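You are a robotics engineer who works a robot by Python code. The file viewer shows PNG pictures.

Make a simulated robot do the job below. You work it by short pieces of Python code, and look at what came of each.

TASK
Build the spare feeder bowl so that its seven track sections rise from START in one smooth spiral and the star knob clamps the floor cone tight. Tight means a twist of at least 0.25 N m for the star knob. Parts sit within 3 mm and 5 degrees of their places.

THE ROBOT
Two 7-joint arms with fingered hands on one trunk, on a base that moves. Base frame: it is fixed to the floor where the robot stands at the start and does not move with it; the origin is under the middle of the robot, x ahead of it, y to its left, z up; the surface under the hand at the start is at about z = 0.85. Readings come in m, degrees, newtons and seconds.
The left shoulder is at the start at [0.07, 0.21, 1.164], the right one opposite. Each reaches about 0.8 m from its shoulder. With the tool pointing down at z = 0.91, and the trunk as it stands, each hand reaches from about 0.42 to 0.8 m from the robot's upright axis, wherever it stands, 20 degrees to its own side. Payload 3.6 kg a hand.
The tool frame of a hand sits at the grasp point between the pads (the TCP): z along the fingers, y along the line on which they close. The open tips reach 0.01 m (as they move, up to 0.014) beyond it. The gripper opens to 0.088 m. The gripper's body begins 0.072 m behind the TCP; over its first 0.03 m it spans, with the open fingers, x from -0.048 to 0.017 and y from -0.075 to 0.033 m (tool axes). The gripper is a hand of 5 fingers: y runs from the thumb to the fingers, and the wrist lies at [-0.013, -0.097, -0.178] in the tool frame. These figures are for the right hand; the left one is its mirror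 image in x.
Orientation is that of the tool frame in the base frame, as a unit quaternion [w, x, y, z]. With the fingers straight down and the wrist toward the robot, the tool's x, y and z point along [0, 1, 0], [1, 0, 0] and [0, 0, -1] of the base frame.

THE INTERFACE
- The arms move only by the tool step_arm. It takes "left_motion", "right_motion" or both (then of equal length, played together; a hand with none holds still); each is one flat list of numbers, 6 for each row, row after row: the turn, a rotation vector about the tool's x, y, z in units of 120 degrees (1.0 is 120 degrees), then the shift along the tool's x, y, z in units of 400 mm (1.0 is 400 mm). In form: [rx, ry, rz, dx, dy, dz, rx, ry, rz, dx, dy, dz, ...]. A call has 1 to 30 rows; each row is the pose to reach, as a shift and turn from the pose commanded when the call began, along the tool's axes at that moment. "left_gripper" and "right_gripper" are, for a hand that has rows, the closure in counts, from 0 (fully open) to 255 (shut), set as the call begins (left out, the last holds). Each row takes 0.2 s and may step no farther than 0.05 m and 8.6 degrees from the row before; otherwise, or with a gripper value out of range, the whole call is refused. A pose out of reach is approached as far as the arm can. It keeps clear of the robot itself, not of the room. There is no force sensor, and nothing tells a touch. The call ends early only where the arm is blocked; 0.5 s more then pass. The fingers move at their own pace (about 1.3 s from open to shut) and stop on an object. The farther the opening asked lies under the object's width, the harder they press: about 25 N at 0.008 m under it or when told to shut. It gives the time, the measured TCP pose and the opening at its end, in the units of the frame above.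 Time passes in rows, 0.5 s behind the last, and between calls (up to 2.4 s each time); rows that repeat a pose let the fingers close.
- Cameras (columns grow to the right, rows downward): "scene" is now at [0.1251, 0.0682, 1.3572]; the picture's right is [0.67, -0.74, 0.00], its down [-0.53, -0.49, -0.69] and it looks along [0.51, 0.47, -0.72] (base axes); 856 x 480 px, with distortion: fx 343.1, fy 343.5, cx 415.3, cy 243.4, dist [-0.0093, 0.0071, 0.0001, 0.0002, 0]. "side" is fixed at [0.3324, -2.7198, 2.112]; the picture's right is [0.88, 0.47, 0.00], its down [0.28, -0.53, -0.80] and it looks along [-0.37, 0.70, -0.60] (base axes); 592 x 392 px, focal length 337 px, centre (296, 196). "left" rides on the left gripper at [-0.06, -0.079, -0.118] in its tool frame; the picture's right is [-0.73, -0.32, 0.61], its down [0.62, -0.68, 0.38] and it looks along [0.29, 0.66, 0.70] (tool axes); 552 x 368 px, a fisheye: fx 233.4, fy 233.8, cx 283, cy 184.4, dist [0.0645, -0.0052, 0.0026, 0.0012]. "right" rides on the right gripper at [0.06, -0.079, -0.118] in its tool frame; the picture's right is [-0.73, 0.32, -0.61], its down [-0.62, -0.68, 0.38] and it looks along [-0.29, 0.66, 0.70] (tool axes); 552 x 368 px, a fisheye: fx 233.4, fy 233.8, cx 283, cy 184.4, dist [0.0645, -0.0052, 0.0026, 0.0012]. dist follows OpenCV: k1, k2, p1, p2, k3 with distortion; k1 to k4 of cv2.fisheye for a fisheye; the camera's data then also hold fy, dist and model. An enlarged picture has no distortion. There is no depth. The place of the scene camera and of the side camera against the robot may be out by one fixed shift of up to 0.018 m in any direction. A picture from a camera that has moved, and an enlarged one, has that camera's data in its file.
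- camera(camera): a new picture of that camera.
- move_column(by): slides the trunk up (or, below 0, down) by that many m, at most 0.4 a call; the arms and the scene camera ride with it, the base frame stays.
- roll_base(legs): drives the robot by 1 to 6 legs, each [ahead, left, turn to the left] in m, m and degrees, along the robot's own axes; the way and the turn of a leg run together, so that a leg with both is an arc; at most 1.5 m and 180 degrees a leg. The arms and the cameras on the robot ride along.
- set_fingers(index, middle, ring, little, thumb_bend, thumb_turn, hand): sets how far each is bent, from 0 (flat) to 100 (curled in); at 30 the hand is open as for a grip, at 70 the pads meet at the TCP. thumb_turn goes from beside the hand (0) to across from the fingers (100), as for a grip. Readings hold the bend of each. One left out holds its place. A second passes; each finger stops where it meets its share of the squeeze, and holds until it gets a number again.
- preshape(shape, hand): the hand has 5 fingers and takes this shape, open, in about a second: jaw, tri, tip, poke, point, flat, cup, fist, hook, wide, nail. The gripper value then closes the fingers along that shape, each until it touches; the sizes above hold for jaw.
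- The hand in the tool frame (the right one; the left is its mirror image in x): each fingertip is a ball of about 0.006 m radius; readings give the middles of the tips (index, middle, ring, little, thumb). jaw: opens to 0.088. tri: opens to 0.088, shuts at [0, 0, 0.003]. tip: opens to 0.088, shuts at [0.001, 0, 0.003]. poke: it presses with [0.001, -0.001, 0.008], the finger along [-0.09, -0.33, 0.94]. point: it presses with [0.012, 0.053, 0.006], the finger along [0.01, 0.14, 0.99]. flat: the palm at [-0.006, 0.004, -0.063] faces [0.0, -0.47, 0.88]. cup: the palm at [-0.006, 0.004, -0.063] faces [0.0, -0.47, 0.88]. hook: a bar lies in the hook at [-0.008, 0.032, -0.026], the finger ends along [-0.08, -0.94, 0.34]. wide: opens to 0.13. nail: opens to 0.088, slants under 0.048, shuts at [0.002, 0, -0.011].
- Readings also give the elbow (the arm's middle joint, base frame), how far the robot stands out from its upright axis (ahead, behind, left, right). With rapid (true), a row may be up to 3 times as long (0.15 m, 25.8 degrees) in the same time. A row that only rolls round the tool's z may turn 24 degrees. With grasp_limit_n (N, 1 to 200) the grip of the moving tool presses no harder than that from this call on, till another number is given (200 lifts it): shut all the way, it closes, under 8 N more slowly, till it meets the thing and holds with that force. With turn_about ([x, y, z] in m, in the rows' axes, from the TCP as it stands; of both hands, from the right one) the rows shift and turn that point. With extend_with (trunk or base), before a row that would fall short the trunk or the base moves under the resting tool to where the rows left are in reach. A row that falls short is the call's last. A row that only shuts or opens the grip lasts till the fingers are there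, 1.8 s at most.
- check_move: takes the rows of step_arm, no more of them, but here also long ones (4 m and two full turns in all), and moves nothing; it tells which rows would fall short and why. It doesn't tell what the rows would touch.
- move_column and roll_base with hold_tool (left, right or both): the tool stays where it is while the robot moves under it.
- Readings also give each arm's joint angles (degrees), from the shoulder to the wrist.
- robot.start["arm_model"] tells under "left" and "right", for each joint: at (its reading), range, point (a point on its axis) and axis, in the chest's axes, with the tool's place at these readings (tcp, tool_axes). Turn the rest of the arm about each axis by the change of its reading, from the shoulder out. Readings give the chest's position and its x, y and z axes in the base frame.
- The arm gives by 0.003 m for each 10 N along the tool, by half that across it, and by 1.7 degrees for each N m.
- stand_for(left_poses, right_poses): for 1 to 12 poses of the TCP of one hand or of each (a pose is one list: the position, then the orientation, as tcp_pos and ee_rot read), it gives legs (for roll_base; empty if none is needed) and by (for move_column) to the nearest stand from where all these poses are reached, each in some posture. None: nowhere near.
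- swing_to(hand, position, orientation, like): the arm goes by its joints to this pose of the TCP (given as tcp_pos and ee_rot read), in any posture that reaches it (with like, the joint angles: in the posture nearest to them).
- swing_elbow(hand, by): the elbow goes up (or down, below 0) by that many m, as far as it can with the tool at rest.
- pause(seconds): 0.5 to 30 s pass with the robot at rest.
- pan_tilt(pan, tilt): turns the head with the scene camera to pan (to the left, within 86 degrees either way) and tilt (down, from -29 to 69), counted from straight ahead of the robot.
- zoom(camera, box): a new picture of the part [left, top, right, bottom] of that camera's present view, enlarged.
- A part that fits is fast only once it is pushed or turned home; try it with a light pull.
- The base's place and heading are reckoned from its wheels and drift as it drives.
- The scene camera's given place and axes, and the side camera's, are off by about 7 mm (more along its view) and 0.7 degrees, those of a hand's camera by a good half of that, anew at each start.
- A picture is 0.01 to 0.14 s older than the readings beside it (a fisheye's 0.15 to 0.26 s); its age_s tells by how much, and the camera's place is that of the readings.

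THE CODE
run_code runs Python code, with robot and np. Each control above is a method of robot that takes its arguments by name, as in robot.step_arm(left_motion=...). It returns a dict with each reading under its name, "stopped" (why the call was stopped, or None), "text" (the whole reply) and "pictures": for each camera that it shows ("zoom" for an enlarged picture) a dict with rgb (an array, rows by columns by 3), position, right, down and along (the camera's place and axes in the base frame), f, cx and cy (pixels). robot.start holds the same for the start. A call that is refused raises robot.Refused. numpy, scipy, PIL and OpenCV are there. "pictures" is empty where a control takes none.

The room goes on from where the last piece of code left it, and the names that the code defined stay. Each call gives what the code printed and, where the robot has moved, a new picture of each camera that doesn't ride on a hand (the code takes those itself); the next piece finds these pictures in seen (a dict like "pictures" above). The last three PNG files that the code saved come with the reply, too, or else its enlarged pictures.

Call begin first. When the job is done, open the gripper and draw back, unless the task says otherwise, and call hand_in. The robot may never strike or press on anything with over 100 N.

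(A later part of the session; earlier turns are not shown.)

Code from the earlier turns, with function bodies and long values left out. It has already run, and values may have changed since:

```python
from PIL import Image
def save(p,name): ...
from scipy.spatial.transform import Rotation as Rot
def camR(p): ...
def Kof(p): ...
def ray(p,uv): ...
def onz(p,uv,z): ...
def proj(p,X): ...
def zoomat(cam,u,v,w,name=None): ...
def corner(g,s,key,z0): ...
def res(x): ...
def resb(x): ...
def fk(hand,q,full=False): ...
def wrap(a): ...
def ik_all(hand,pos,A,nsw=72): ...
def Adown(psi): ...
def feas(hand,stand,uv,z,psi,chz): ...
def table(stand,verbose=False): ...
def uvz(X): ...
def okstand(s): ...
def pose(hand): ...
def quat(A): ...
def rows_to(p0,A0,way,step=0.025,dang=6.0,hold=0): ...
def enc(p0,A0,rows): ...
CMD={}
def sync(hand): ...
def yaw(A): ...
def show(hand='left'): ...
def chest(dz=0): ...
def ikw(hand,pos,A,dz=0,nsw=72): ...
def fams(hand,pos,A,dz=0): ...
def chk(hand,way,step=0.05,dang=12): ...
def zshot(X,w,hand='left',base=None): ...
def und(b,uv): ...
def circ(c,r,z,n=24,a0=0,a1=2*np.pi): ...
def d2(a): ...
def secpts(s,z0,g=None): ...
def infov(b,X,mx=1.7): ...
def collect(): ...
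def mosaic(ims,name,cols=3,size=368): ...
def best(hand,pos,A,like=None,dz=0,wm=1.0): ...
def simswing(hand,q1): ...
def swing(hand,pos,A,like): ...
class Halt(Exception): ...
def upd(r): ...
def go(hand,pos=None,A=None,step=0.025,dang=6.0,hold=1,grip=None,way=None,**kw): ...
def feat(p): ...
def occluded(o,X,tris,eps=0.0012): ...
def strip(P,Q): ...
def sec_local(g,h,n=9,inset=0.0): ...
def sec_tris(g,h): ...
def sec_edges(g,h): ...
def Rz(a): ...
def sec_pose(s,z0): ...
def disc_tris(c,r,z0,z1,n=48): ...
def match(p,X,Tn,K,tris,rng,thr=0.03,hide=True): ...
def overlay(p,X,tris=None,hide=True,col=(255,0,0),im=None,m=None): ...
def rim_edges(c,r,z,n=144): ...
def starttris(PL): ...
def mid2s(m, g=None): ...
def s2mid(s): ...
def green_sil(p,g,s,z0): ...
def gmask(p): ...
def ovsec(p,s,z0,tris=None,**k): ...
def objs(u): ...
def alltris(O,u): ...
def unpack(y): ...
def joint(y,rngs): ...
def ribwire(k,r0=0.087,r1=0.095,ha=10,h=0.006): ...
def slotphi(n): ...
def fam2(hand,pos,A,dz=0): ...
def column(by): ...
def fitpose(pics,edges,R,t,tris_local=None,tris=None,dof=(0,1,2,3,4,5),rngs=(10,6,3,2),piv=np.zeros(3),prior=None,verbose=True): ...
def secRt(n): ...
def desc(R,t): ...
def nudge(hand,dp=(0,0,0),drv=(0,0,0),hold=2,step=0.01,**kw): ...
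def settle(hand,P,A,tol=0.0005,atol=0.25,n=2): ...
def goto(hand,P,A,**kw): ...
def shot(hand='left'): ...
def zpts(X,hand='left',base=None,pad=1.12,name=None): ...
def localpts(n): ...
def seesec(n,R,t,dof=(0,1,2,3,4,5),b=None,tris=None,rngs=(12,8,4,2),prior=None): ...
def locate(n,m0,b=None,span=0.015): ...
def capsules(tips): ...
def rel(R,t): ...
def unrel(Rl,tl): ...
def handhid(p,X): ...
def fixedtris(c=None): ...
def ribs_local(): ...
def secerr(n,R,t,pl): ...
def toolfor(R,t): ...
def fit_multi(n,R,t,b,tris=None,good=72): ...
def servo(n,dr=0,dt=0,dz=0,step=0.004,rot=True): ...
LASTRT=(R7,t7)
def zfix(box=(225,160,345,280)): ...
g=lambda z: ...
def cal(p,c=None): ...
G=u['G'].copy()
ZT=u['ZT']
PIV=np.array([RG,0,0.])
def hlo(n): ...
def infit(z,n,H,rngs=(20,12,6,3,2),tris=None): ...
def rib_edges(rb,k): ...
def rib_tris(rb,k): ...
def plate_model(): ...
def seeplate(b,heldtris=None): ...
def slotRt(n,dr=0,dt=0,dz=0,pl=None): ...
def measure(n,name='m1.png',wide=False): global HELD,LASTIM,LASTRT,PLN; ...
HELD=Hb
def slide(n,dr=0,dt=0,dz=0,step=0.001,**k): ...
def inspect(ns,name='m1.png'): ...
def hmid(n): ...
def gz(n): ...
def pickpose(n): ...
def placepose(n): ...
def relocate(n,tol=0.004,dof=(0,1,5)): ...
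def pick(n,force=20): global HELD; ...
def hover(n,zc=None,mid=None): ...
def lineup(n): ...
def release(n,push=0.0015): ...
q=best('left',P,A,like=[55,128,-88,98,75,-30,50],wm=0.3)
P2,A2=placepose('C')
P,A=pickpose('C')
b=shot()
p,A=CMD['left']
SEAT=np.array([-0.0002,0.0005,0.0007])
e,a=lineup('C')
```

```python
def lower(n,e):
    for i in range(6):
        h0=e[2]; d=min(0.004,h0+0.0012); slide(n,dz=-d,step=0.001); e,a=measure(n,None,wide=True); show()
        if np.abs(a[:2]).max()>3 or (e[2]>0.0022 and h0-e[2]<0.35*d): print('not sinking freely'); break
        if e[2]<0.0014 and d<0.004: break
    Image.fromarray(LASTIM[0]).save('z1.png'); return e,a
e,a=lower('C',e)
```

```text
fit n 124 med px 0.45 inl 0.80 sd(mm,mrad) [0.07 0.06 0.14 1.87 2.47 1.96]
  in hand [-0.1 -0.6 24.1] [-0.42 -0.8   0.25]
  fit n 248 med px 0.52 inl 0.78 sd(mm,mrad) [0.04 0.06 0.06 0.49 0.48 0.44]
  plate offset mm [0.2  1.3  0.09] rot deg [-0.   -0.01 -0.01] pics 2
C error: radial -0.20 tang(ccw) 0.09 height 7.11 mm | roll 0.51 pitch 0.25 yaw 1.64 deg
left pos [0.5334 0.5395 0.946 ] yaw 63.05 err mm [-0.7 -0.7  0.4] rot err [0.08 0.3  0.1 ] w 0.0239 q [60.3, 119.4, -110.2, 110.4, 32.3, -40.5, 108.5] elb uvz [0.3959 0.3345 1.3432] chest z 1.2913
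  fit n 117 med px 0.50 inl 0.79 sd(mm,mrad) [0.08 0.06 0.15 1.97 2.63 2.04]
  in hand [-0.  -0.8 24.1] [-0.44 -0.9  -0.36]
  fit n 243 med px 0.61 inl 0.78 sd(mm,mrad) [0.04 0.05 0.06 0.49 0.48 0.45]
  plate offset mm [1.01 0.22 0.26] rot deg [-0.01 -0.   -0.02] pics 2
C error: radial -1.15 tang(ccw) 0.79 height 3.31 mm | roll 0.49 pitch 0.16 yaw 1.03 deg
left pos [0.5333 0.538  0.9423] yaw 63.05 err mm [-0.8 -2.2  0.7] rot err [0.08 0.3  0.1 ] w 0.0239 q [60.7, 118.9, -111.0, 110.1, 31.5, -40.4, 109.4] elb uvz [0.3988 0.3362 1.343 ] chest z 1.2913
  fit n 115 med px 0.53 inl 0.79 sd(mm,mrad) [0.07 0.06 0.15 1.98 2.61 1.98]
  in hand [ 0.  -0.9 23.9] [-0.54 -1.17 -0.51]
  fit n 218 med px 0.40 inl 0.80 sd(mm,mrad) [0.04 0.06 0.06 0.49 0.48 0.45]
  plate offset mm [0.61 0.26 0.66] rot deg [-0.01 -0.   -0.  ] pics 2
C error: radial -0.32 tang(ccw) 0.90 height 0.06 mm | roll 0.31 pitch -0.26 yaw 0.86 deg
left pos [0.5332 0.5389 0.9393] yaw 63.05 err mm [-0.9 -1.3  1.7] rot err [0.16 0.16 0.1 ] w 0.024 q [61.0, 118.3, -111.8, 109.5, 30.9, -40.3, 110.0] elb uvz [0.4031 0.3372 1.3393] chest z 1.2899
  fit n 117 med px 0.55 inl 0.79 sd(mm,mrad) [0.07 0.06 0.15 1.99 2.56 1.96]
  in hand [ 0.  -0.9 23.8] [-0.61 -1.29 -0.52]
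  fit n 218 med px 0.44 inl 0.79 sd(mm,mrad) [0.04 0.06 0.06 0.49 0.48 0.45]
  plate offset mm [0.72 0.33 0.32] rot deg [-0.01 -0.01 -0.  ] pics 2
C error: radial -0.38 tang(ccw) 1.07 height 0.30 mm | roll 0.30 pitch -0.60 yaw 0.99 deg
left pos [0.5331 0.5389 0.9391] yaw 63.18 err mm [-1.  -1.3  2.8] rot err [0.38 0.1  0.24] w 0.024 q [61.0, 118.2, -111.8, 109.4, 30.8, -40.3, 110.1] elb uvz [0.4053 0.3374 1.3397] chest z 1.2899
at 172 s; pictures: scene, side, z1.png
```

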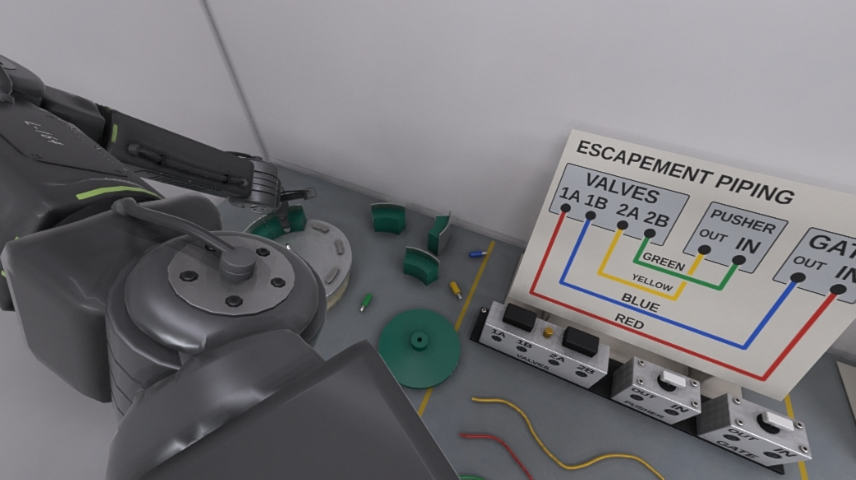

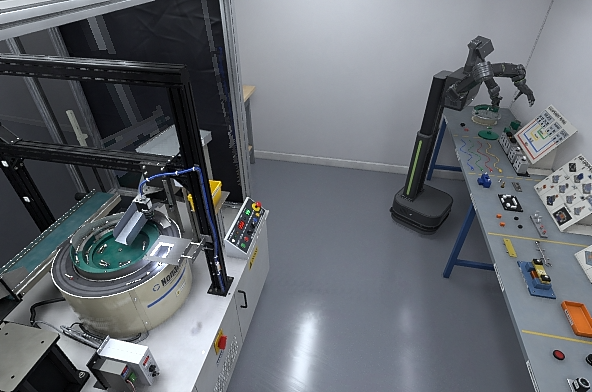

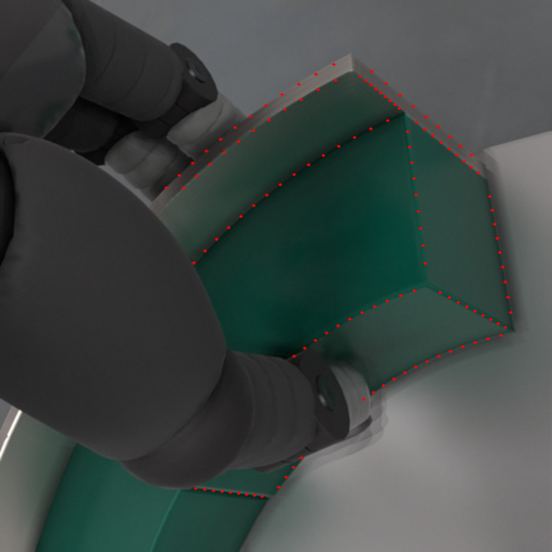

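```python
b=release('C',push=0.0008)
P=np.array([0.36,0.56,1.06]); A=Adown(100)
q=best('left',P,A,like=[-10,115,-90,105,-20,-25,-130],wm=0.3); print(q); simswing('left',q[0]); print(fam2('left',P,A))
for nm,(PP,AA) in dict(pick=pickpose('A'),place=placepose('A')).items(): print(nm,fam2('left',PP,AA))
```

```text
left pos [0.5332 0.5389 0.9391] yaw 63.18 err mm [-0.9 -1.3  3.6] rot err [0.38 0.1  0.24] w 0.024 q [61.0, 118.2, -111.8, 109.4, 30.8, -40.3, 110.1] elb uvz [0.4053 0.3374 1.3397] chest z 1.2899
left pos [0.5076 0.5311 1.0162] yaw 63.19 err mm [ 0.4 -0.4 -1.7] rot err [0.08 0.3  0.24] w 0.0518 q [53.7, 132.2, -99.3, 120.3, 41.9, -40.6, 99.6] elb uvz [0.3503 0.3244 1.3947] chest z 1.2899
  fit n 383 med px 0.56 inl 0.73 sd(mm,mrad) [0.03 0.03 0.06 0.47 0.48 0.34]
  plate offset mm [ 1.43  0.6  -1.35] rot deg [ 0.04 -0.01  0.02] pics 3
  fit n 193 med px 0.37 inl 0.90 sd(mm,mrad) [0.1  0.1  0.21 3.04 2.43 1.87]
C error: radial -0.03 tang(ccw) 1.08 height 0.76 mm | roll -0.01 pitch -0.74 yaw 1.14 deg
(array([ -19.0277,  138.6759,  -95.1126,  124.243 ,  -21.1746,  -20.412 , -131.8268]), np.float64(8.324067738666145), array([0.5289, 0.1969, 1.4899]))
tcp range [0.506  0.3625 1.018 ] [0.6363 0.468  1.0815] elbow [0.3498 0.1966 1.3957] [0.5281 0.3242 1.496 ]
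[(9, [-39, 138, -91, 124, -43, -29, -100]), (5, [9, 142, -101, 124, 29, -22, 163]), (6, [6, 141, -100, 124, -156, 21, -10]), (9, [-39, 138, -91, 124, 137, 29, 80])]
pick [(43, [-14, 97, -104, 92, -14, -24, -125]), (6, [86, 141, -141, 92, 33, -41, 121]), (6, [86, 141, -141, 92, -147, 41, -59]), (4, [-62, 98, -64, 92, 159, 26, 69])]
place [(31, [40, 116, -100, 108, -19, -10, 130]), (30, [51, 117, -106, 108, 6, -10, 101]), (27, [69, 120, -115, 108, -137, 14, -124]), (32, [18, 115, -88, 108, 131, 16, -13])]
at 180 s; pictures: scene, side, m1.png
```

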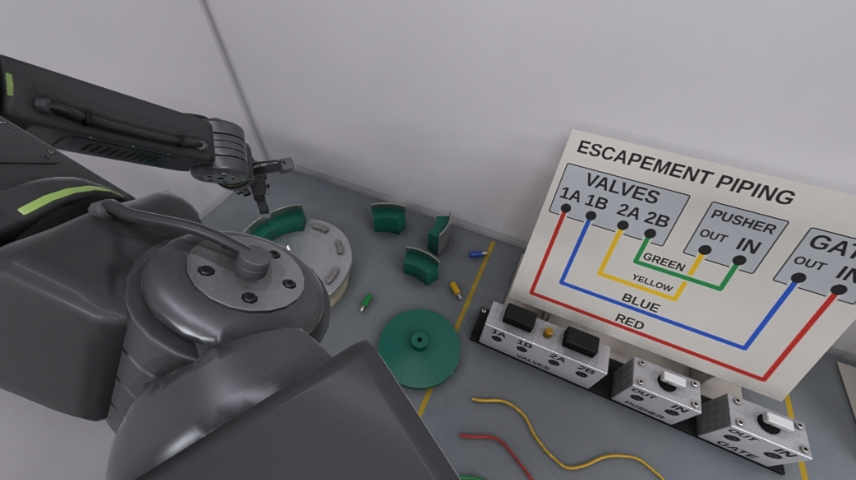

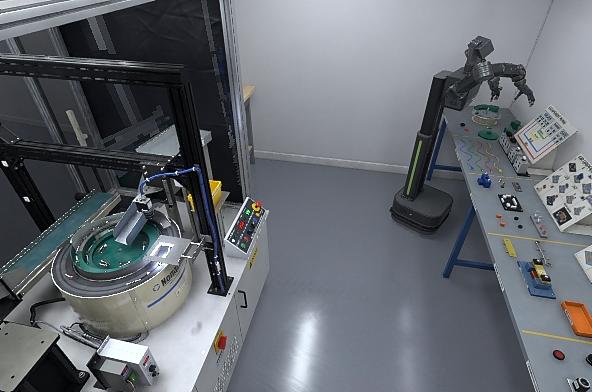

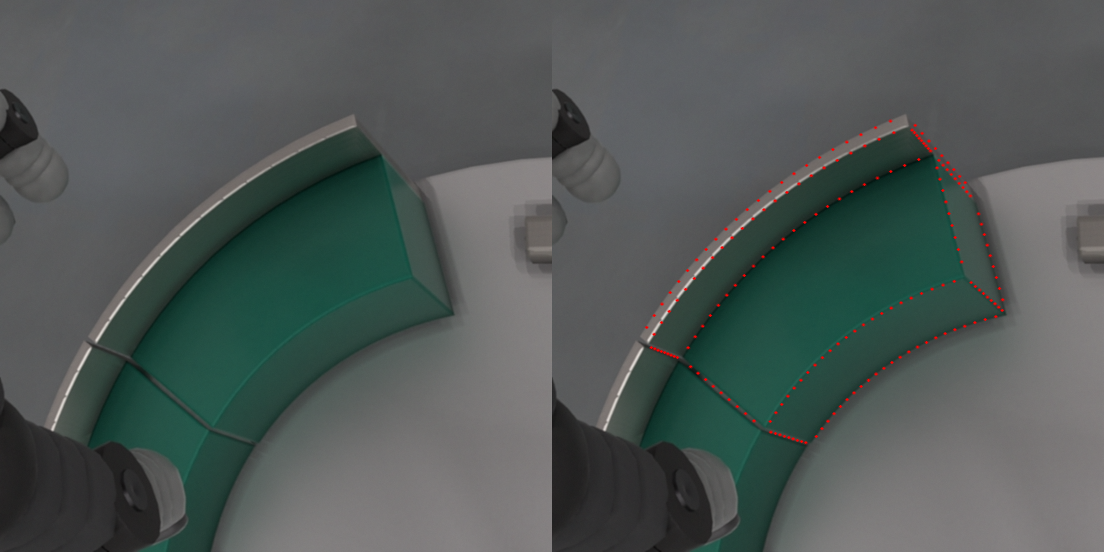

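```python
r=column(0.07)
P=np.array([0.33,0.58,1.07]); A=Adown(105)
q=best('left',P,A,like=[-10,115,-90,105,-20,-25,-130],wm=0.3); print(q); simswing('left',q[0])
r=swing('left',P,A,q[0])
P,A=pickpose('A'); P2,A2=placepose('A')
r=chk('left',[(np.r_[P[:2],1.0],A),(P,A),(np.r_[P[:2],1.03],A),(np.r_[0.45,0.58,1.03],Adown(65)),(np.r_[P2[:2],1.03],A2),(P2,A2)],step=0.05,dang=8)
```

```text
(array([ -21.8089,  125.0786,  -94.3904,  116.5543,  -15.8348,  -24.4188, -130.7459]), np.float64(21.921411475383707), array([0.5402, 0.241 , 1.5031]))
tcp range [0.4833 0.3636 1.0711] [0.6368 0.4748 1.1129] elbow [0.3479 0.2408 1.4646] [0.5396 0.3257 1.525 ]
left pos [0.3313 0.5813 1.0705] yaw 104.70 err mm [1.3 1.3 0.5] rot err [ 0.08  0.24 -0.3 ] w 0.0518 q [-24.9, 125.0, -93.4, 116.9, -18.9, -25.5, -126.5] elb uvz [0.5479 0.2378 1.4985] chest z 1.3615
every row is in reach
left fingertips at the last pose, as now bent (base frame): [[0.612, 0.484, 0.942], [0.606, 0.499, 0.942], [0.566, 0.5, 0.992], [0.564, 0.509, 0.997], [0.546, 0.472, 0.943]]
at 185 s; pictures: scene, side
```

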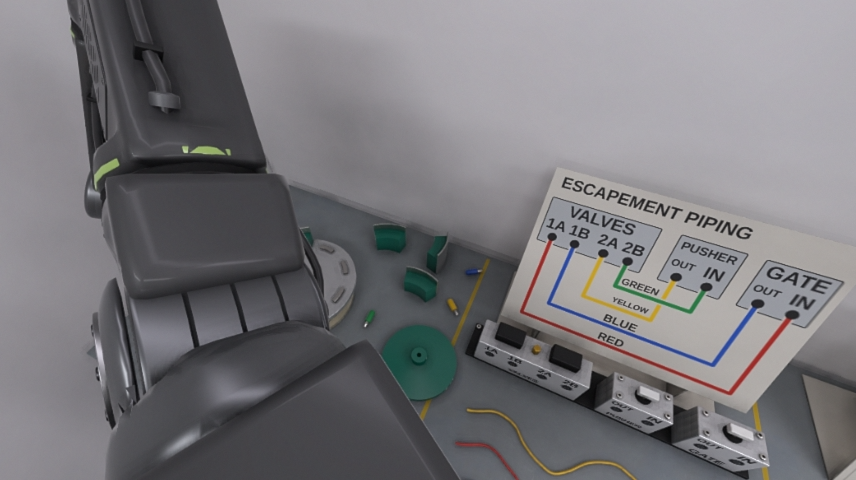

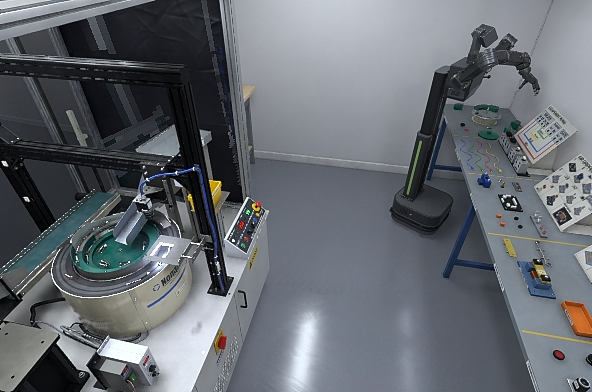

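```python
P,A=pickpose('A'); go('left',np.r_[P[:2],0.99],A,step=0.02,hold=2); show(); im=relocate('A',0.006)
pick('A')
```

```text
left pos [0.2528 0.6198 0.989 ] yaw 111.90 err mm [-0.   0.9 -1. ] rot err [-0.25  0.07 -0.07] w 0.0518 q [-20.7, 104.6, -102.1, 98.1, -22.8, -24.8, -116.1] elb uvz [0.5219 0.295  1.41  ] chest z 1.3615
A mid [0.254  0.6187 0.8431] phi 111.89 pitch 0.00 roll 0.00 shift mm [ 1.1 -0.2  0. ] matched 180
A mid [0.2534 0.6176 0.8431] phi 111.82 pitch 0.00 roll 0.00 shift mm [-0.6 -1.1  0. ] matched 145
left pos [0.2533 0.6165 0.8759] yaw 111.90 err mm [-0.1 -1.1  2.5] rot err [0.07 0.25 0.08] w 0.0518 q [-21.6, 85.8, -93.7, 80.2, -3.4, -24.1, -134.6] elb uvz [0.4947 0.3089 1.3126] chest z 1.361
A mid [0.2535 0.6188 0.8431] phi 111.61 pitch 0.00 roll 0.00 shift mm [0.1 1.2 0. ] matched 116
width 0.0253 [-0.0072  0.0189  0.0034  0.0083  0.0192  0.0029 -0.0009 -0.0209  0.0021]
  fit n 132 med px 0.40 inl 0.83 sd(mm,mrad) [0.08 0.06 0.16 1.7  2.31 2.07]
  in hand [-0.4  0.2 32. ] [ 0.31  0.3  -0.47]
left pos [0.2528 0.6159 0.9344] yaw 111.90 err mm [-0.6 -1.7  1. ] rot err [0.   0.   0.08] w 0.025 q [-23.6, 95.9, -95.5, 91.5, -12.2, -25.9, -125.4] elb uvz [0.5109 0.3045 1.3672] chest z 1.361
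at 198 s; pictures: scene, side, m1.png
```

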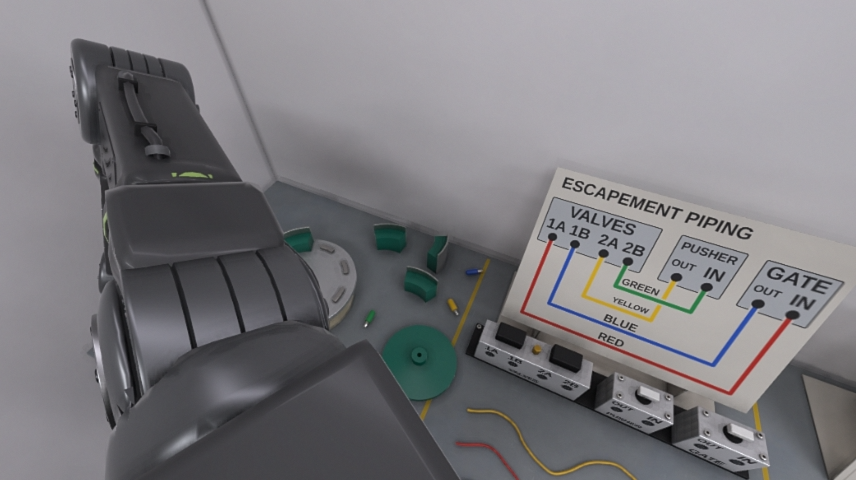

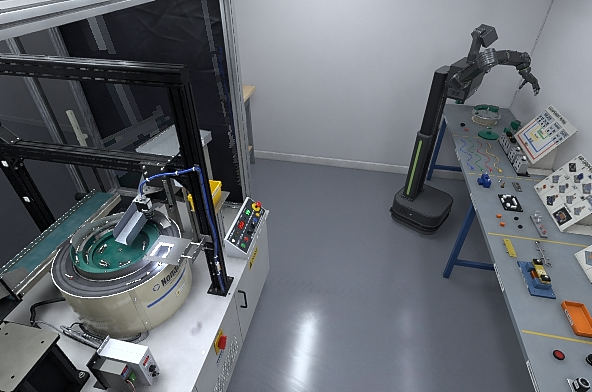

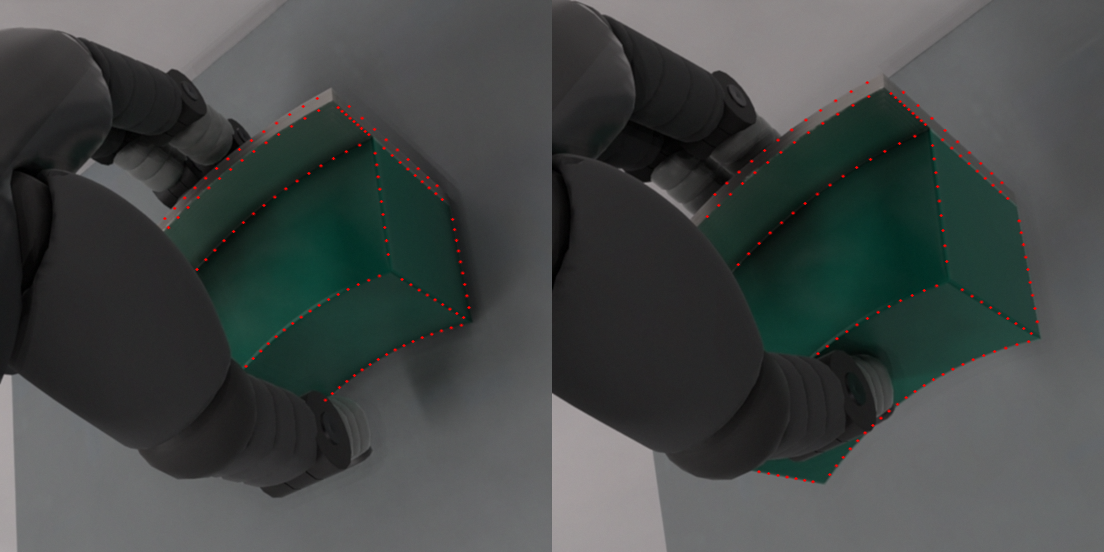

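```python
def lineup(n):
    servo(n,0.0005,-0.001,0.014,step=0.004); e,a=measure(n,None,wide=True)
    for i in range(3):
        R,t=LASTRT
        servo(n,SEAT[0],SEAT[1],0.0105,step=0.002,rot=(i==0 or np.abs(a).max()>1.5)); e,a=measure(n,None)
        if np.abs(e[:2]-SEAT[:2]).max()<0.0005 and abs(a[2])<1.2: break
    show(); return e,a
e,a=hover('A',zc=1.03,mid=([0.45,0.58],65))
assert np.abs(e[:2]).max()<0.008 and np.abs(a).max()<5
e,a=lineup('A')
assert np.abs(e[:2]).max()<0.0015 and np.abs(a).max()<2.5
e,a=lower('A',e)
```

```text
left pos [0.5791 0.4795 1.001 ] yaw 17.25 err mm [ 0.1 -1.1 -0.4] rot err [ 0.35 -0.01  0.12] w 0.0248 q [-31.0, 119.5, -61.0, 108.0, -57.0, -37.1, -165.5] elb uvz [0.5628 0.2349 1.4647] chest z 1.36
  fit n 121 med px 0.48 inl 0.80 sd(mm,mrad) [0.08 0.06 0.15 1.93 2.56 2.  ]
  in hand [-1.3 -0.1 31.5] [-0.1  -0.29 -0.47]
  fit n 535 med px 0.60 inl 0.71 sd(mm,mrad) [0.02 0.02 0.05 0.46 0.48 0.3 ]
  plate offset mm [-0.69  0.63 -0.2 ] rot deg [ 0.01  0.01 -0.04] pics 4
A error: radial 1.01 tang(ccw) -4.45 height 55.03 mm | roll -0.08 pitch -0.71 yaw 0.15 deg
  fit n 120 med px 0.52 inl 0.74 sd(mm,mrad) [0.09 0.07 0.17 1.9  2.59 2.12]
  in hand [-1.  -0.1 31.5] [-0.3  -0.2  -2.25]
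  fit n 257 med px 0.54 inl 0.71 sd(mm,mrad) [0.04 0.05 0.11 0.49 0.49 0.42]
  plate offset mm [-0.09 -0.48 -0.2 ] rot deg [-0.01  0.    0.  ] pics 2
A error: radial -0.12 tang(ccw) -1.04 height 13.07 mm | roll -0.41 pitch 0.14 yaw -1.93 deg
  fit n 123 med px 0.54 inl 0.72 sd(mm,mrad) [0.09 0.07 0.16 1.91 2.89 1.96]
  in hand [-1.2 -0.7 30.8] [-0.08 -0.26 -1.44]
  fit n 202 med px 0.35 inl 0.78 sd(mm,mrad) [0.04 0.04 0.1  0.49 0.49 0.39]
  plate offset mm [ 1.02 -0.49 -0.17] rot deg [ 0.    0.   -0.01] pics 2
A error: radial -0.97 tang(ccw) 0.10 height 11.09 mm | roll 0.35 pitch -0.07 yaw 0.97 deg
  fit n 122 med px 0.53 inl 0.75 sd(mm,mrad) [0.08 0.07 0.16 1.9  2.56 2.06]
  in hand [-1.3 -0.1 31.5] [-0.34 -0.2  -1.64]
  fit n 198 med px 0.39 inl 0.81 sd(mm,mrad) [0.05 0.04 0.12 0.49 0.49 0.41]
  plate offset mm [ 0.48  0.04 -0.51] rot deg [ 0.01  0.   -0.01] pics 2
A error: radial 0.85 tang(ccw) -0.06 height 10.19 mm | roll 0.09 pitch -0.02 yaw 0.77 deg
  fit n 109 med px 0.42 inl 0.76 sd(mm,mrad) [0.09 0.06 0.16 1.98 3.23 1.88]
  in hand [-2.1 -0.8 30.7] [-0.23  0.26  1.1 ]
  fit n 208 med px 0.54 inl 0.78 sd(mm,mrad) [0.04 0.04 0.12 0.49 0.49 0.39]
  plate offset mm [-0.33 -0.36 -0.95] rot deg [ 0.01 -0.   -0.01] pics 2
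A error: radial -0.74 tang(ccw) 0.71 height 12.67 mm | roll 0.20 pitch 0.43 yaw 3.51 deg
left pos [0.577  0.4839 0.9571] yaw 19.06 err mm [ 0.2 -1.9 -0.4] rot err [ 0.27 -0.01  0.15] w 0.0244 q [-39.2, 112.8, -52.6, 102.3, -52.3, -36.4, -169.9] elb uvz [0.5693 0.2499 1.424 ] chest z 1.3593
Traceback (most recent call last):
  File "code66", line 12, in <module>
    assert np.abs(e[:2]).max()<0.0015 and np.abs(a).max()<2.5
           ^^^^^^^^^^^^^^^^^^^^^^^^^^^^^^^^^^^^^^^^^^^^^^^^^^
AssertionError
at 213 s; pictures: scene, side, 461_zoom.png, 462_zoom.png, 463_zoom.png
```

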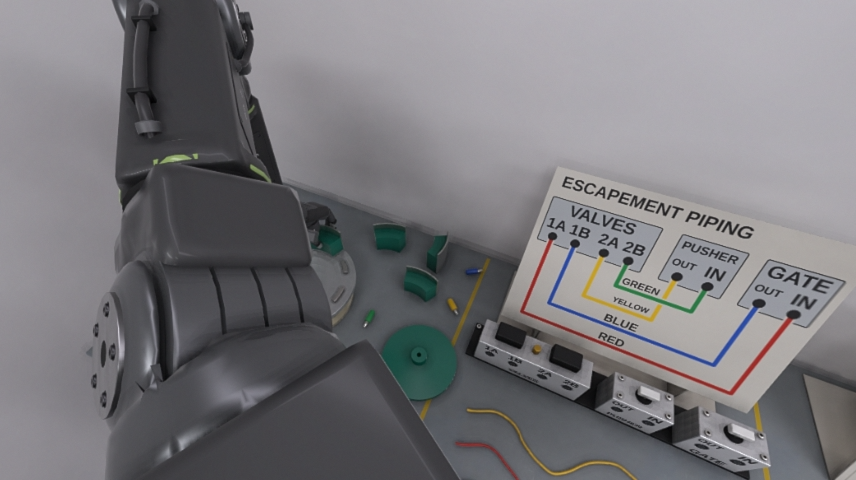

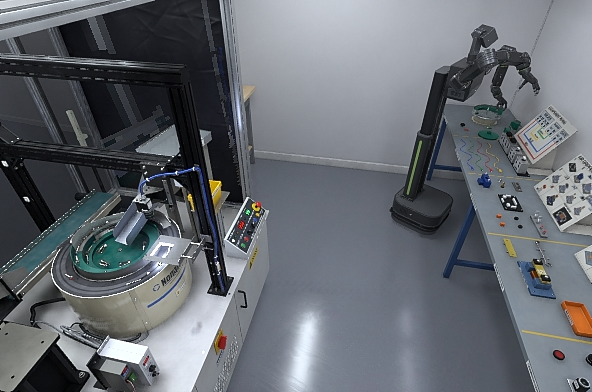

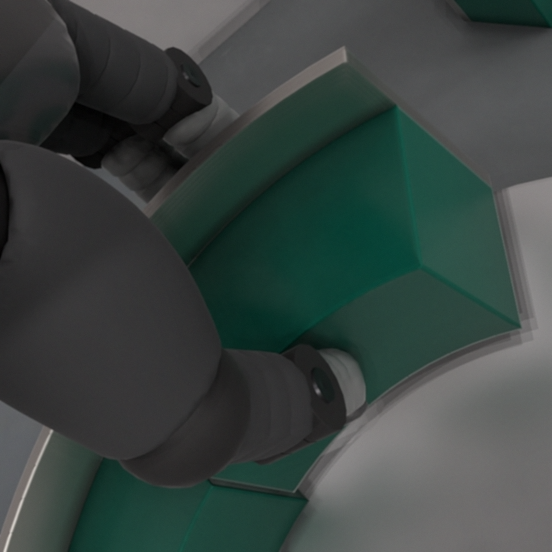

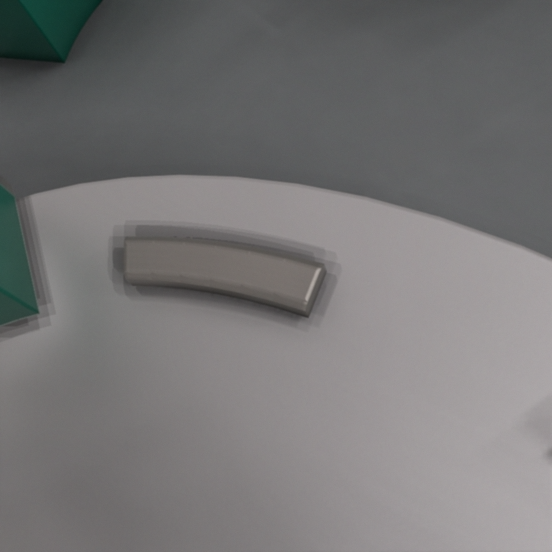

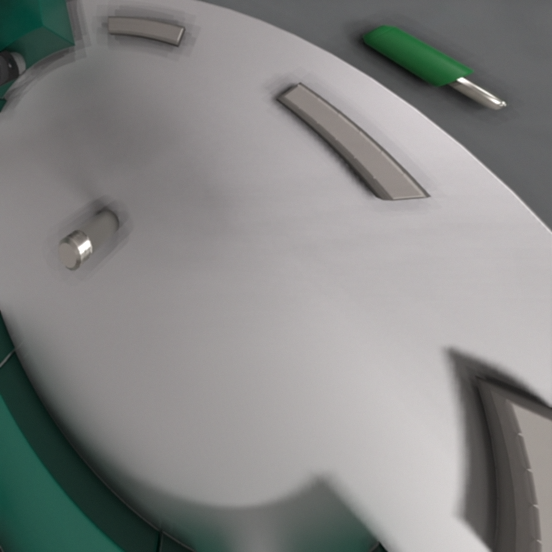

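```python
b=shot(); R,t=unrel(*HELD); z=zpts(localpts('A')@R.T+t,base=b,pad=1.15); ims=[]
for dy in(0,-2.5):
    Hn=(HELD[0]@Rz(np.radians(dy)),None); Hn=(Hn[0],HELD[1]+HELD[0]@PIV-Hn[0]@PIV)
    H,im=infit(z,'A',Hn,(10,6,3,2),tris=fixedtris()); ims.append(im)
mosaic(ims,'m1.png',2,700)
```

```text
fit n 115 med px 0.47 inl 0.77 sd(mm,mrad) [0.09 0.06 0.16 2.   3.1  1.84]
  in hand [-2.2 -0.8 30.6] [-0.22  0.07  1.09]
  fit n 115 med px 0.47 inl 0.77 sd(mm,mrad) [0.09 0.06 0.16 1.99 3.1  1.83]
  in hand [-2.2 -0.8 30.6] [-0.22  0.07  1.09]
at 213 s; pictures: m1.png
```

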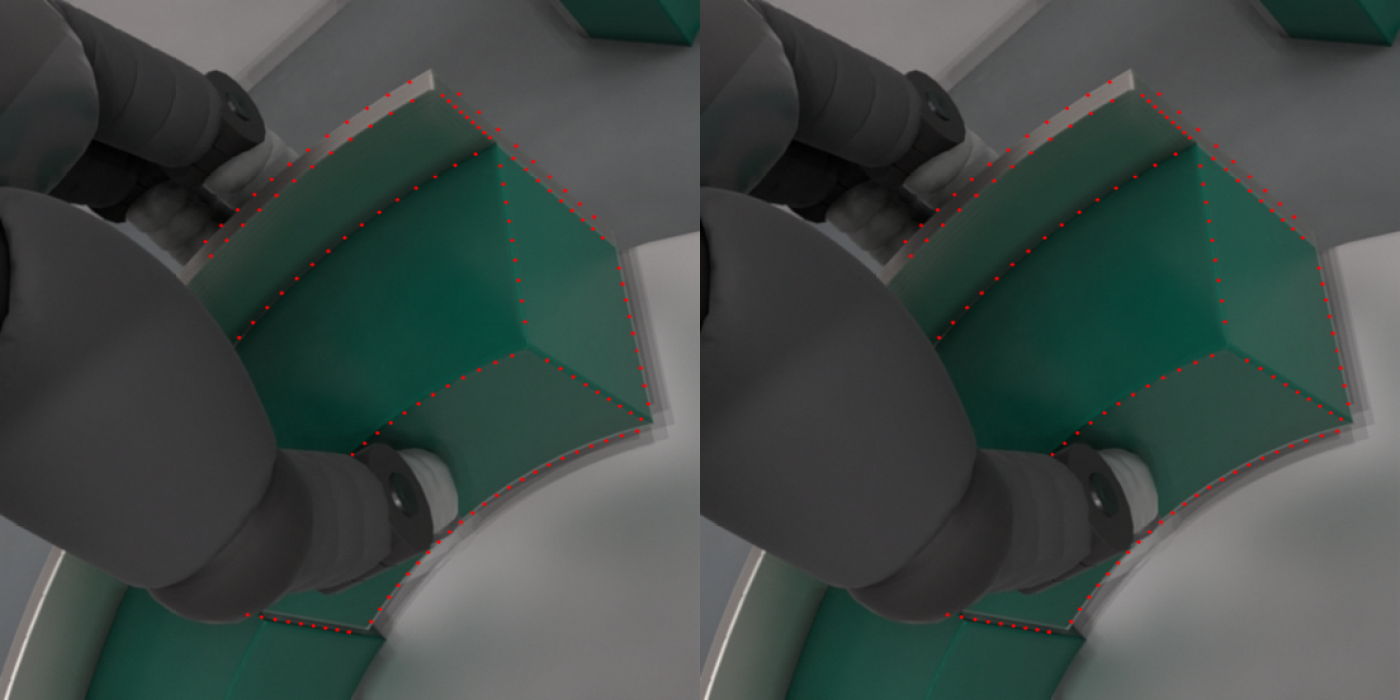

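```python
BASE=np.array([[0,1,0],[1,0,0],[0,0,-1.]])
def mkheld(pos_mm,rv): R=BASE@Rot.from_rotvec(np.radians(rv)).as_matrix(); return R,np.array(pos_mm)/1000-R@PIV
HELD0=mkheld([-1.2,-0.1,31.5],[-0.1,-0.25,-0.8])
def measure0(n):
    """held pose taken from the clean view; only the plate is fitted"""
    global PLN,LASTRT,LASTIM
    b=shot(); R,t=LASTRT=unrel(*HELD0); Th=sec_tris(G,hlo(n))@R.T+t
    PLN,ims=seeplate(b,Th); z=zpts(localpts(n)@R.T+t,base=b,pad=1.15)
    LASTIM=[overlay(z,sec_edges(G,hlo(n))[0]@R.T+t,Th)]+ims
    return secerr(n,R,t,PLN)
e,a=measure0('A'); im0=LASTIM[0]
SEAT=np.array([-0.0001,0.0005,0.0005])
servo('A',SEAT[0],SEAT[1],0.0105,step=0.002); e,a=measure0('A'); show()
mosaic([im0,LASTIM[0]],'m1.png',2,600)
```

```text
fit n 208 med px 0.54 inl 0.79 sd(mm,mrad) [0.04 0.04 0.12 0.49 0.49 0.39]
  plate offset mm [-0.34 -0.36 -0.94] rot deg [ 0.01 -0.   -0.01] pics 2
A error: radial -0.08 tang(ccw) 1.66 height 11.84 mm | roll 0.33 pitch -0.06 yaw 1.61 deg
  fit n 209 med px 0.54 inl 0.83 sd(mm,mrad) [0.05 0.05 0.14 0.5  0.49 0.42]
  plate offset mm [-0.31  0.82  0.83] rot deg [ 0.01 -0.    0.01] pics 2
A error: radial 0.10 tang(ccw) 0.50 height 9.48 mm | roll 0.26 pitch 0.03 yaw -0.06 deg
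left pos [0.5776 0.4841 0.9565] yaw 17.41 err mm [ 0.5 -0.8  0.3] rot err [0.51 0.09 0.1 ] w 0.0244 q [-39.1, 112.5, -52.8, 101.8, -54.4, -36.3, -169.5] elb uvz [0.5722 0.2501 1.4213] chest z 1.3593
at 213 s; pictures: scene, side, m1.png
```

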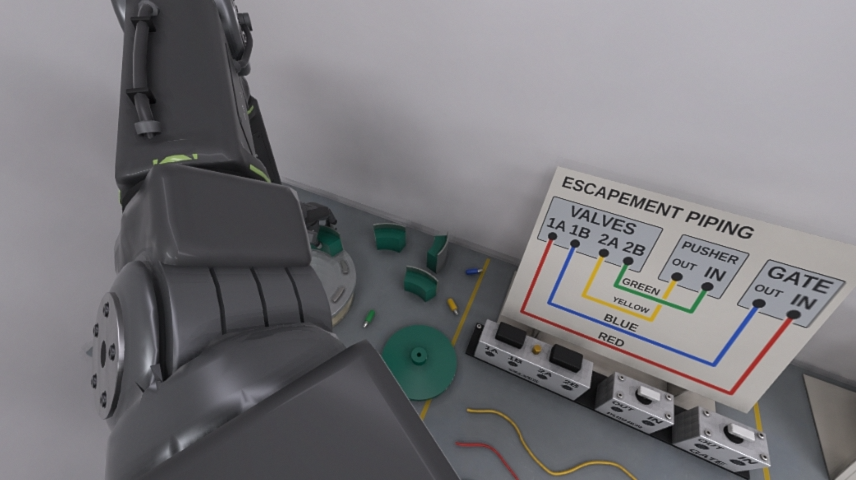

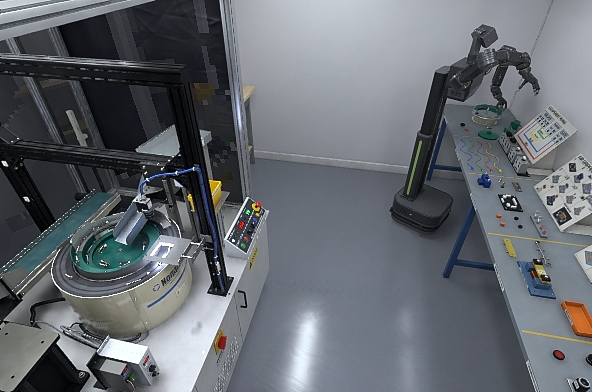

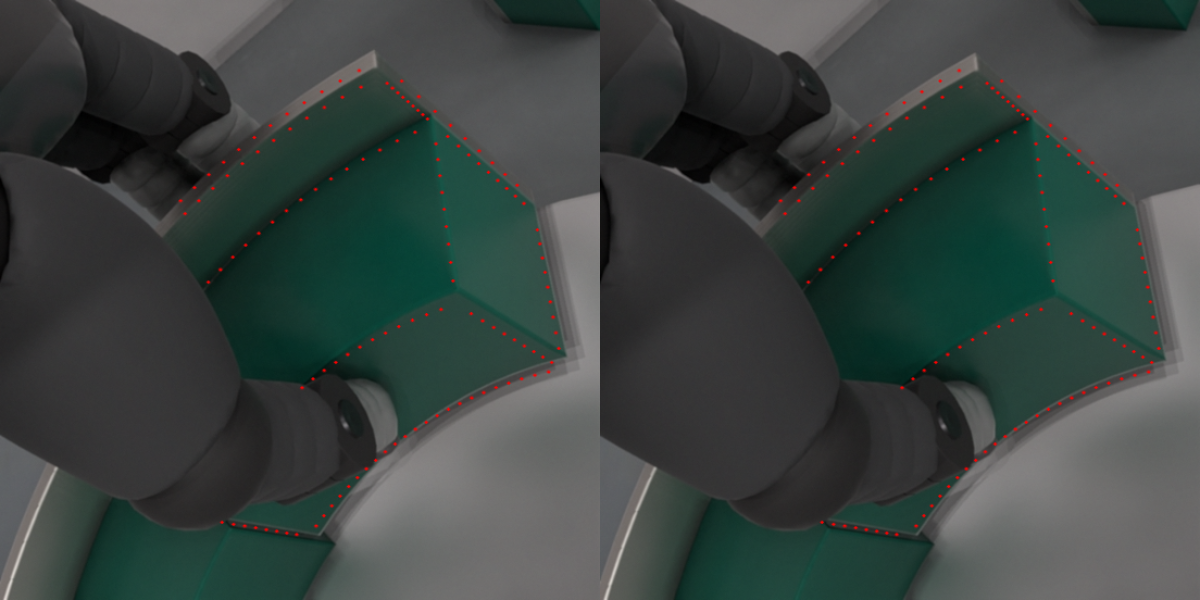

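```python
e,a=measure('A',None,wide=True)
servo('A',SEAT[0],SEAT[1],0.0095,step=0.002); e,a=measure('A',None,wide=True); show()
assert np.abs(e[:2]).max()<0.0015 and np.abs(a).max()<2.5
e,a=lower('A',e)
```

```text
fit n 122 med px 0.59 inl 0.68 sd(mm,mrad) [0.12 0.06 0.18 2.11 2.92 2.22]
  in hand [-1.9 -0.3 31. ] [-0.31 -0.19  0.4 ]
  fit n 207 med px 0.53 inl 0.83 sd(mm,mrad) [0.05 0.05 0.14 0.5  0.49 0.42]
  plate offset mm [-0.31  0.82  0.82] rot deg [ 0.01 -0.    0.01] pics 2
A error: radial -0.11 tang(ccw) -0.23 height 9.99 mm | roll 0.05 pitch 0.09 yaw 1.13 deg
  fit n 122 med px 0.49 inl 0.74 sd(mm,mrad) [0.08 0.06 0.15 1.95 2.5  2.14]
  in hand [-1.9  0.2 31.6] [-0.44 -0.16  0.37]
  fit n 210 med px 0.58 inl 0.76 sd(mm,mrad) [0.05 0.06 0.14 0.49 0.49 0.44]
  plate offset mm [-0.56  1.38  1.41] rot deg [-0.    0.01  0.05] pics 2
A error: radial 1.21 tang(ccw) -0.79 height 6.24 mm | roll -0.55 pitch 0.18 yaw 0.08 deg
left pos [0.5783 0.4847 0.9539] yaw 16.42 err mm [ 1.4 -0.9 -1.8] rot err [0.05 0.11 0.25] w 0.0244 q [-38.8, 112.0, -53.0, 101.0, -56.8, -36.1, -168.2] elb uvz [0.5679 0.2543 1.4204] chest z 1.3593
  fit n 116 med px 0.56 inl 0.73 sd(mm,mrad) [0.12 0.07 0.19 2.18 2.72 2.54]
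  in hand [-1.2 -0.3 31.2] [-0.39  0.24 -1.71]
  fit n 211 med px 0.52 inl 0.80 sd(mm,mrad) [0.05 0.06 0.15 0.49 0.49 0.44]
  plate offset mm [ 0.07  0.45 -0.43] rot deg [ 0.   -0.01 -0.01] pics 2
A error: radial -0.69 tang(ccw) 1.15 height 5.89 mm | roll -0.50 pitch 0.60 yaw -1.94 deg
left pos [0.5772 0.4844 0.9514] yaw 16.42 err mm [ 0.3 -1.2 -0.3] rot err [0.05 0.11 0.25] w 0.0244 q [-39.1, 111.0, -52.2, 100.3, -56.6, -35.6, -168.9] elb uvz [0.5662 0.2575 1.4178] chest z 1.3593
not sinking freely
at 216 s; pictures: scene, side, z1.png
```

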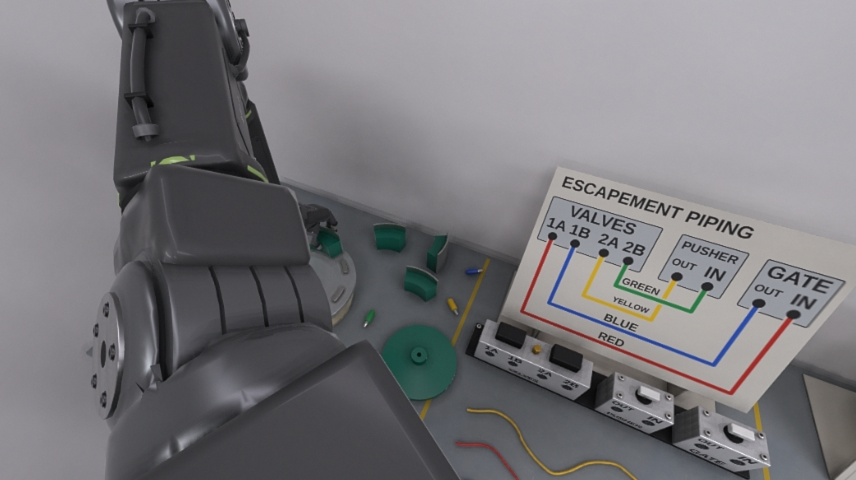

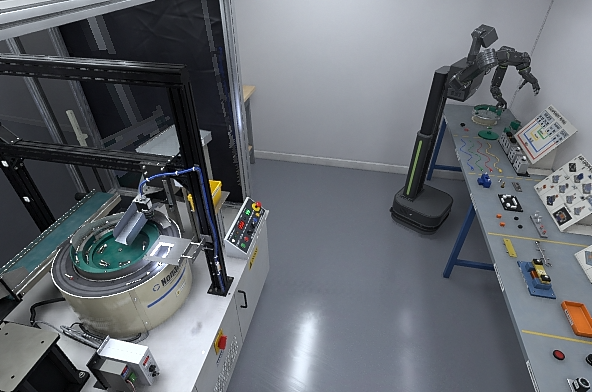

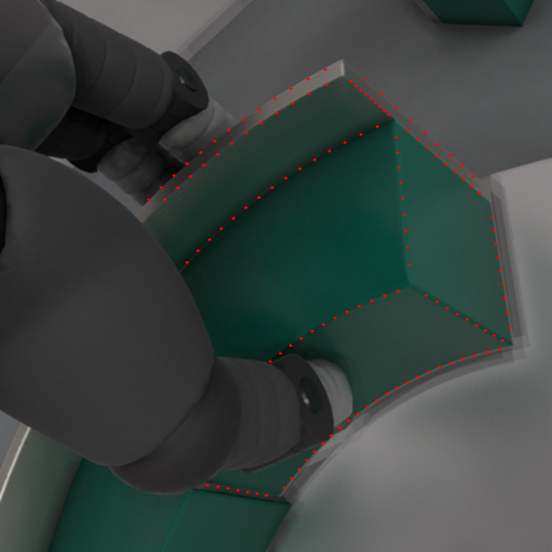

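```python
slide('A',dz=-0.0025); e,a=measure('A',None,wide=True); show()
if e[2]<0.0045: e,a=lower('A',e)
else: Image.fromarray(LASTIM[0]).save('z1.png')
```

```text
fit n 121 med px 0.53 inl 0.75 sd(mm,mrad) [0.08 0.07 0.16 1.89 2.56 2.16]
  in hand [-1.5  0.1 31.6] [-0.48 -0.05 -0.27]
  fit n 204 med px 0.28 inl 0.82 sd(mm,mrad) [0.05 0.05 0.14 0.49 0.49 0.42]
  plate offset mm [ 0.15  0.25 -0.15] rot deg [ 0.   -0.    0.01] pics 2
A error: radial 0.11 tang(ccw) 0.17 height 2.42 mm | roll -0.59 pitch 0.30 yaw -0.51 deg
left pos [0.5779 0.4837 0.9485] yaw 16.42 err mm [ 1.  -1.9 -0.7] rot err [0.05 0.11 0.25] w 0.0245 q [-39.2, 110.7, -51.9, 100.2, -56.4, -35.6, -169.4] elb uvz [0.5649 0.2586 1.4167] chest z 1.3593
  fit n 123 med px 0.47 inl 0.74 sd(mm,mrad) [0.08 0.06 0.15 1.86 2.76 1.97]
  in hand [-1.1 -0.3 30.8] [ 0.29 -0.38 -0.03]
  fit n 205 med px 0.48 inl 0.72 sd(mm,mrad) [0.08 0.06 0.19 0.49 0.49 0.46]
  plate offset mm [0.13 0.78 1.29] rot deg [-0.   -0.01  0.  ] pics 2
A error: radial -0.05 tang(ccw) 0.63 height -0.90 mm | roll 0.16 pitch -0.19 yaw -0.27 deg
left pos [0.578  0.4844 0.9459] yaw 16.42 err mm [ 1.1 -1.2  0.4] rot err [ 0.08 -0.05  0.25] w 0.0247 q [-39.4, 110.1, -51.6, 99.8, -56.3, -35.5, -169.8] elb uvz [0.5654 0.2567 1.4143] chest z 1.3593
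at 218 s; pictures: scene, side, z1.png
```

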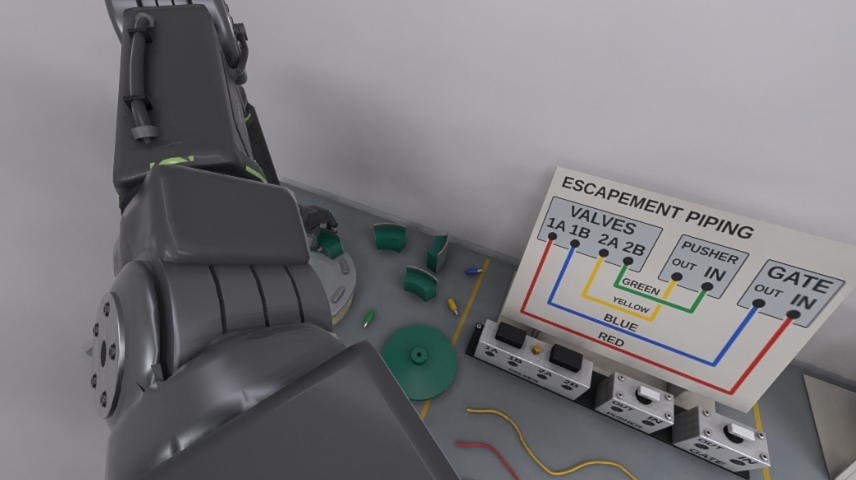

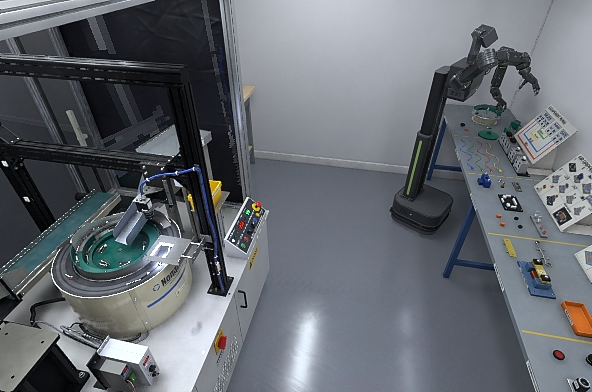

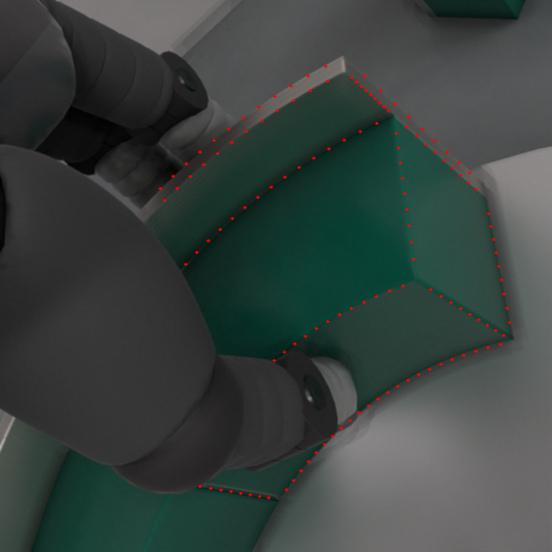

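```python
b=release('A',push=0.0012)
for n in 'FD':
  for nm,(PP,AA) in dict(pick=pickpose(n),above=(pickpose(n)[0]+[0,0,0.15],pickpose(n)[1]),place=placepose(n),hover=(placepose(n)[0]+[0,0,0.08],placepose(n)[1])).items(): print(n,nm,fam2('left',PP,AA,0.03))
```

```text
left pos [0.5781 0.4844 0.9456] yaw 16.42 err mm [ 1.2 -1.2  1.3] rot err [ 0.33 -0.1   0.25] w 0.0247 q [-39.5, 109.8, -51.3, 99.4, -56.3, -35.3, -170.0] elb uvz [0.5623 0.2601 1.4128] chest z 1.3596
left pos [0.5542 0.4985 1.0247] yaw 16.42 err mm [ 2.1 -0.8 -1.9] rot err [0.05 0.11 0.25] w 0.0537 q [-32.5, 123.8, -68.2, 108.5, -66.5, -43.0, -154.8] elb uvz [0.5692 0.2236 1.4752] chest z 1.3578
  fit n 406 med px 0.40 inl 0.79 sd(mm,mrad) [0.03 0.03 0.06 0.46 0.47 0.3 ]
  plate offset mm [ 0.67  1.06 -1.17] rot deg [0.03 0.01 0.01] pics 3
  fit n 190 med px 0.31 inl 0.98 sd(mm,mrad) [0.09 0.09 0.19 2.45 2.17 1.75]
A error: radial 0.29 tang(ccw) 0.74 height -0.34 mm | roll -0.27 pitch -0.29 yaw -0.76 deg
F pick []
F above [(20, [-42, 120, -19, 124, -2, -39, 139]), (20, [82, 96, -122, 124, 20, -46, 87]), (6, [100, 97, -138, 124, -158, 47, -97]), (3, [-56, 144, -24, 124, 161, 44, -1])]
F place [(22, [42, 100, -111, 95, -136, -20, -150]), (3, [91, 110, -144, 95, 161, -16, -99]), (5, [87, 108, -142, 95, -9, 16, 73]), (48, [16, 99, -89, 95, 55, 23, 22])]
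F hover [(25, [15, 113, -85, 106, -133, -23, -147]), (28, [75, 119, -118, 106, 136, -22, -72]), (33, [50, 114, -106, 106, -3, 17, 74]), (34, [21, 113, -88, 106, 40, 21, 38])]
D pick [(52, [35, 75, -89, 77, 16, -29, 111]), (0, [35, 75, -89, 77, -164, 29, -69])]
D above [(8, [-55, 138, -31, 101, -18, -24, -164]), (43, [19, 97, -59, 101, 37, -38, 92]), (22, [83, 96, -116, 101, -142, 42, -97]), (5, [-58, 142, -33, 101, 157, 26, 26])]
D place [(7, [-27, 103, -54, 96, -157, -37, -163]), (11, [75, 105, -133, 96, 153, -38, -125]), (46, [28, 100, -97, 96, -2, 35, 36]), (46, [15, 100, -87, 96, 4, 35, 32])]
D hover [(8, [-12, 117, -68, 107, -156, -41, -161]), (28, [75, 119, -117, 107, 134, -49, -105]), (34, [27, 113, -90, 107, -9, 38, 46]), (33, [15, 114, -83, 107, 1, 38, 38])]
at 226 s; pictures: scene, side, m1.png
```

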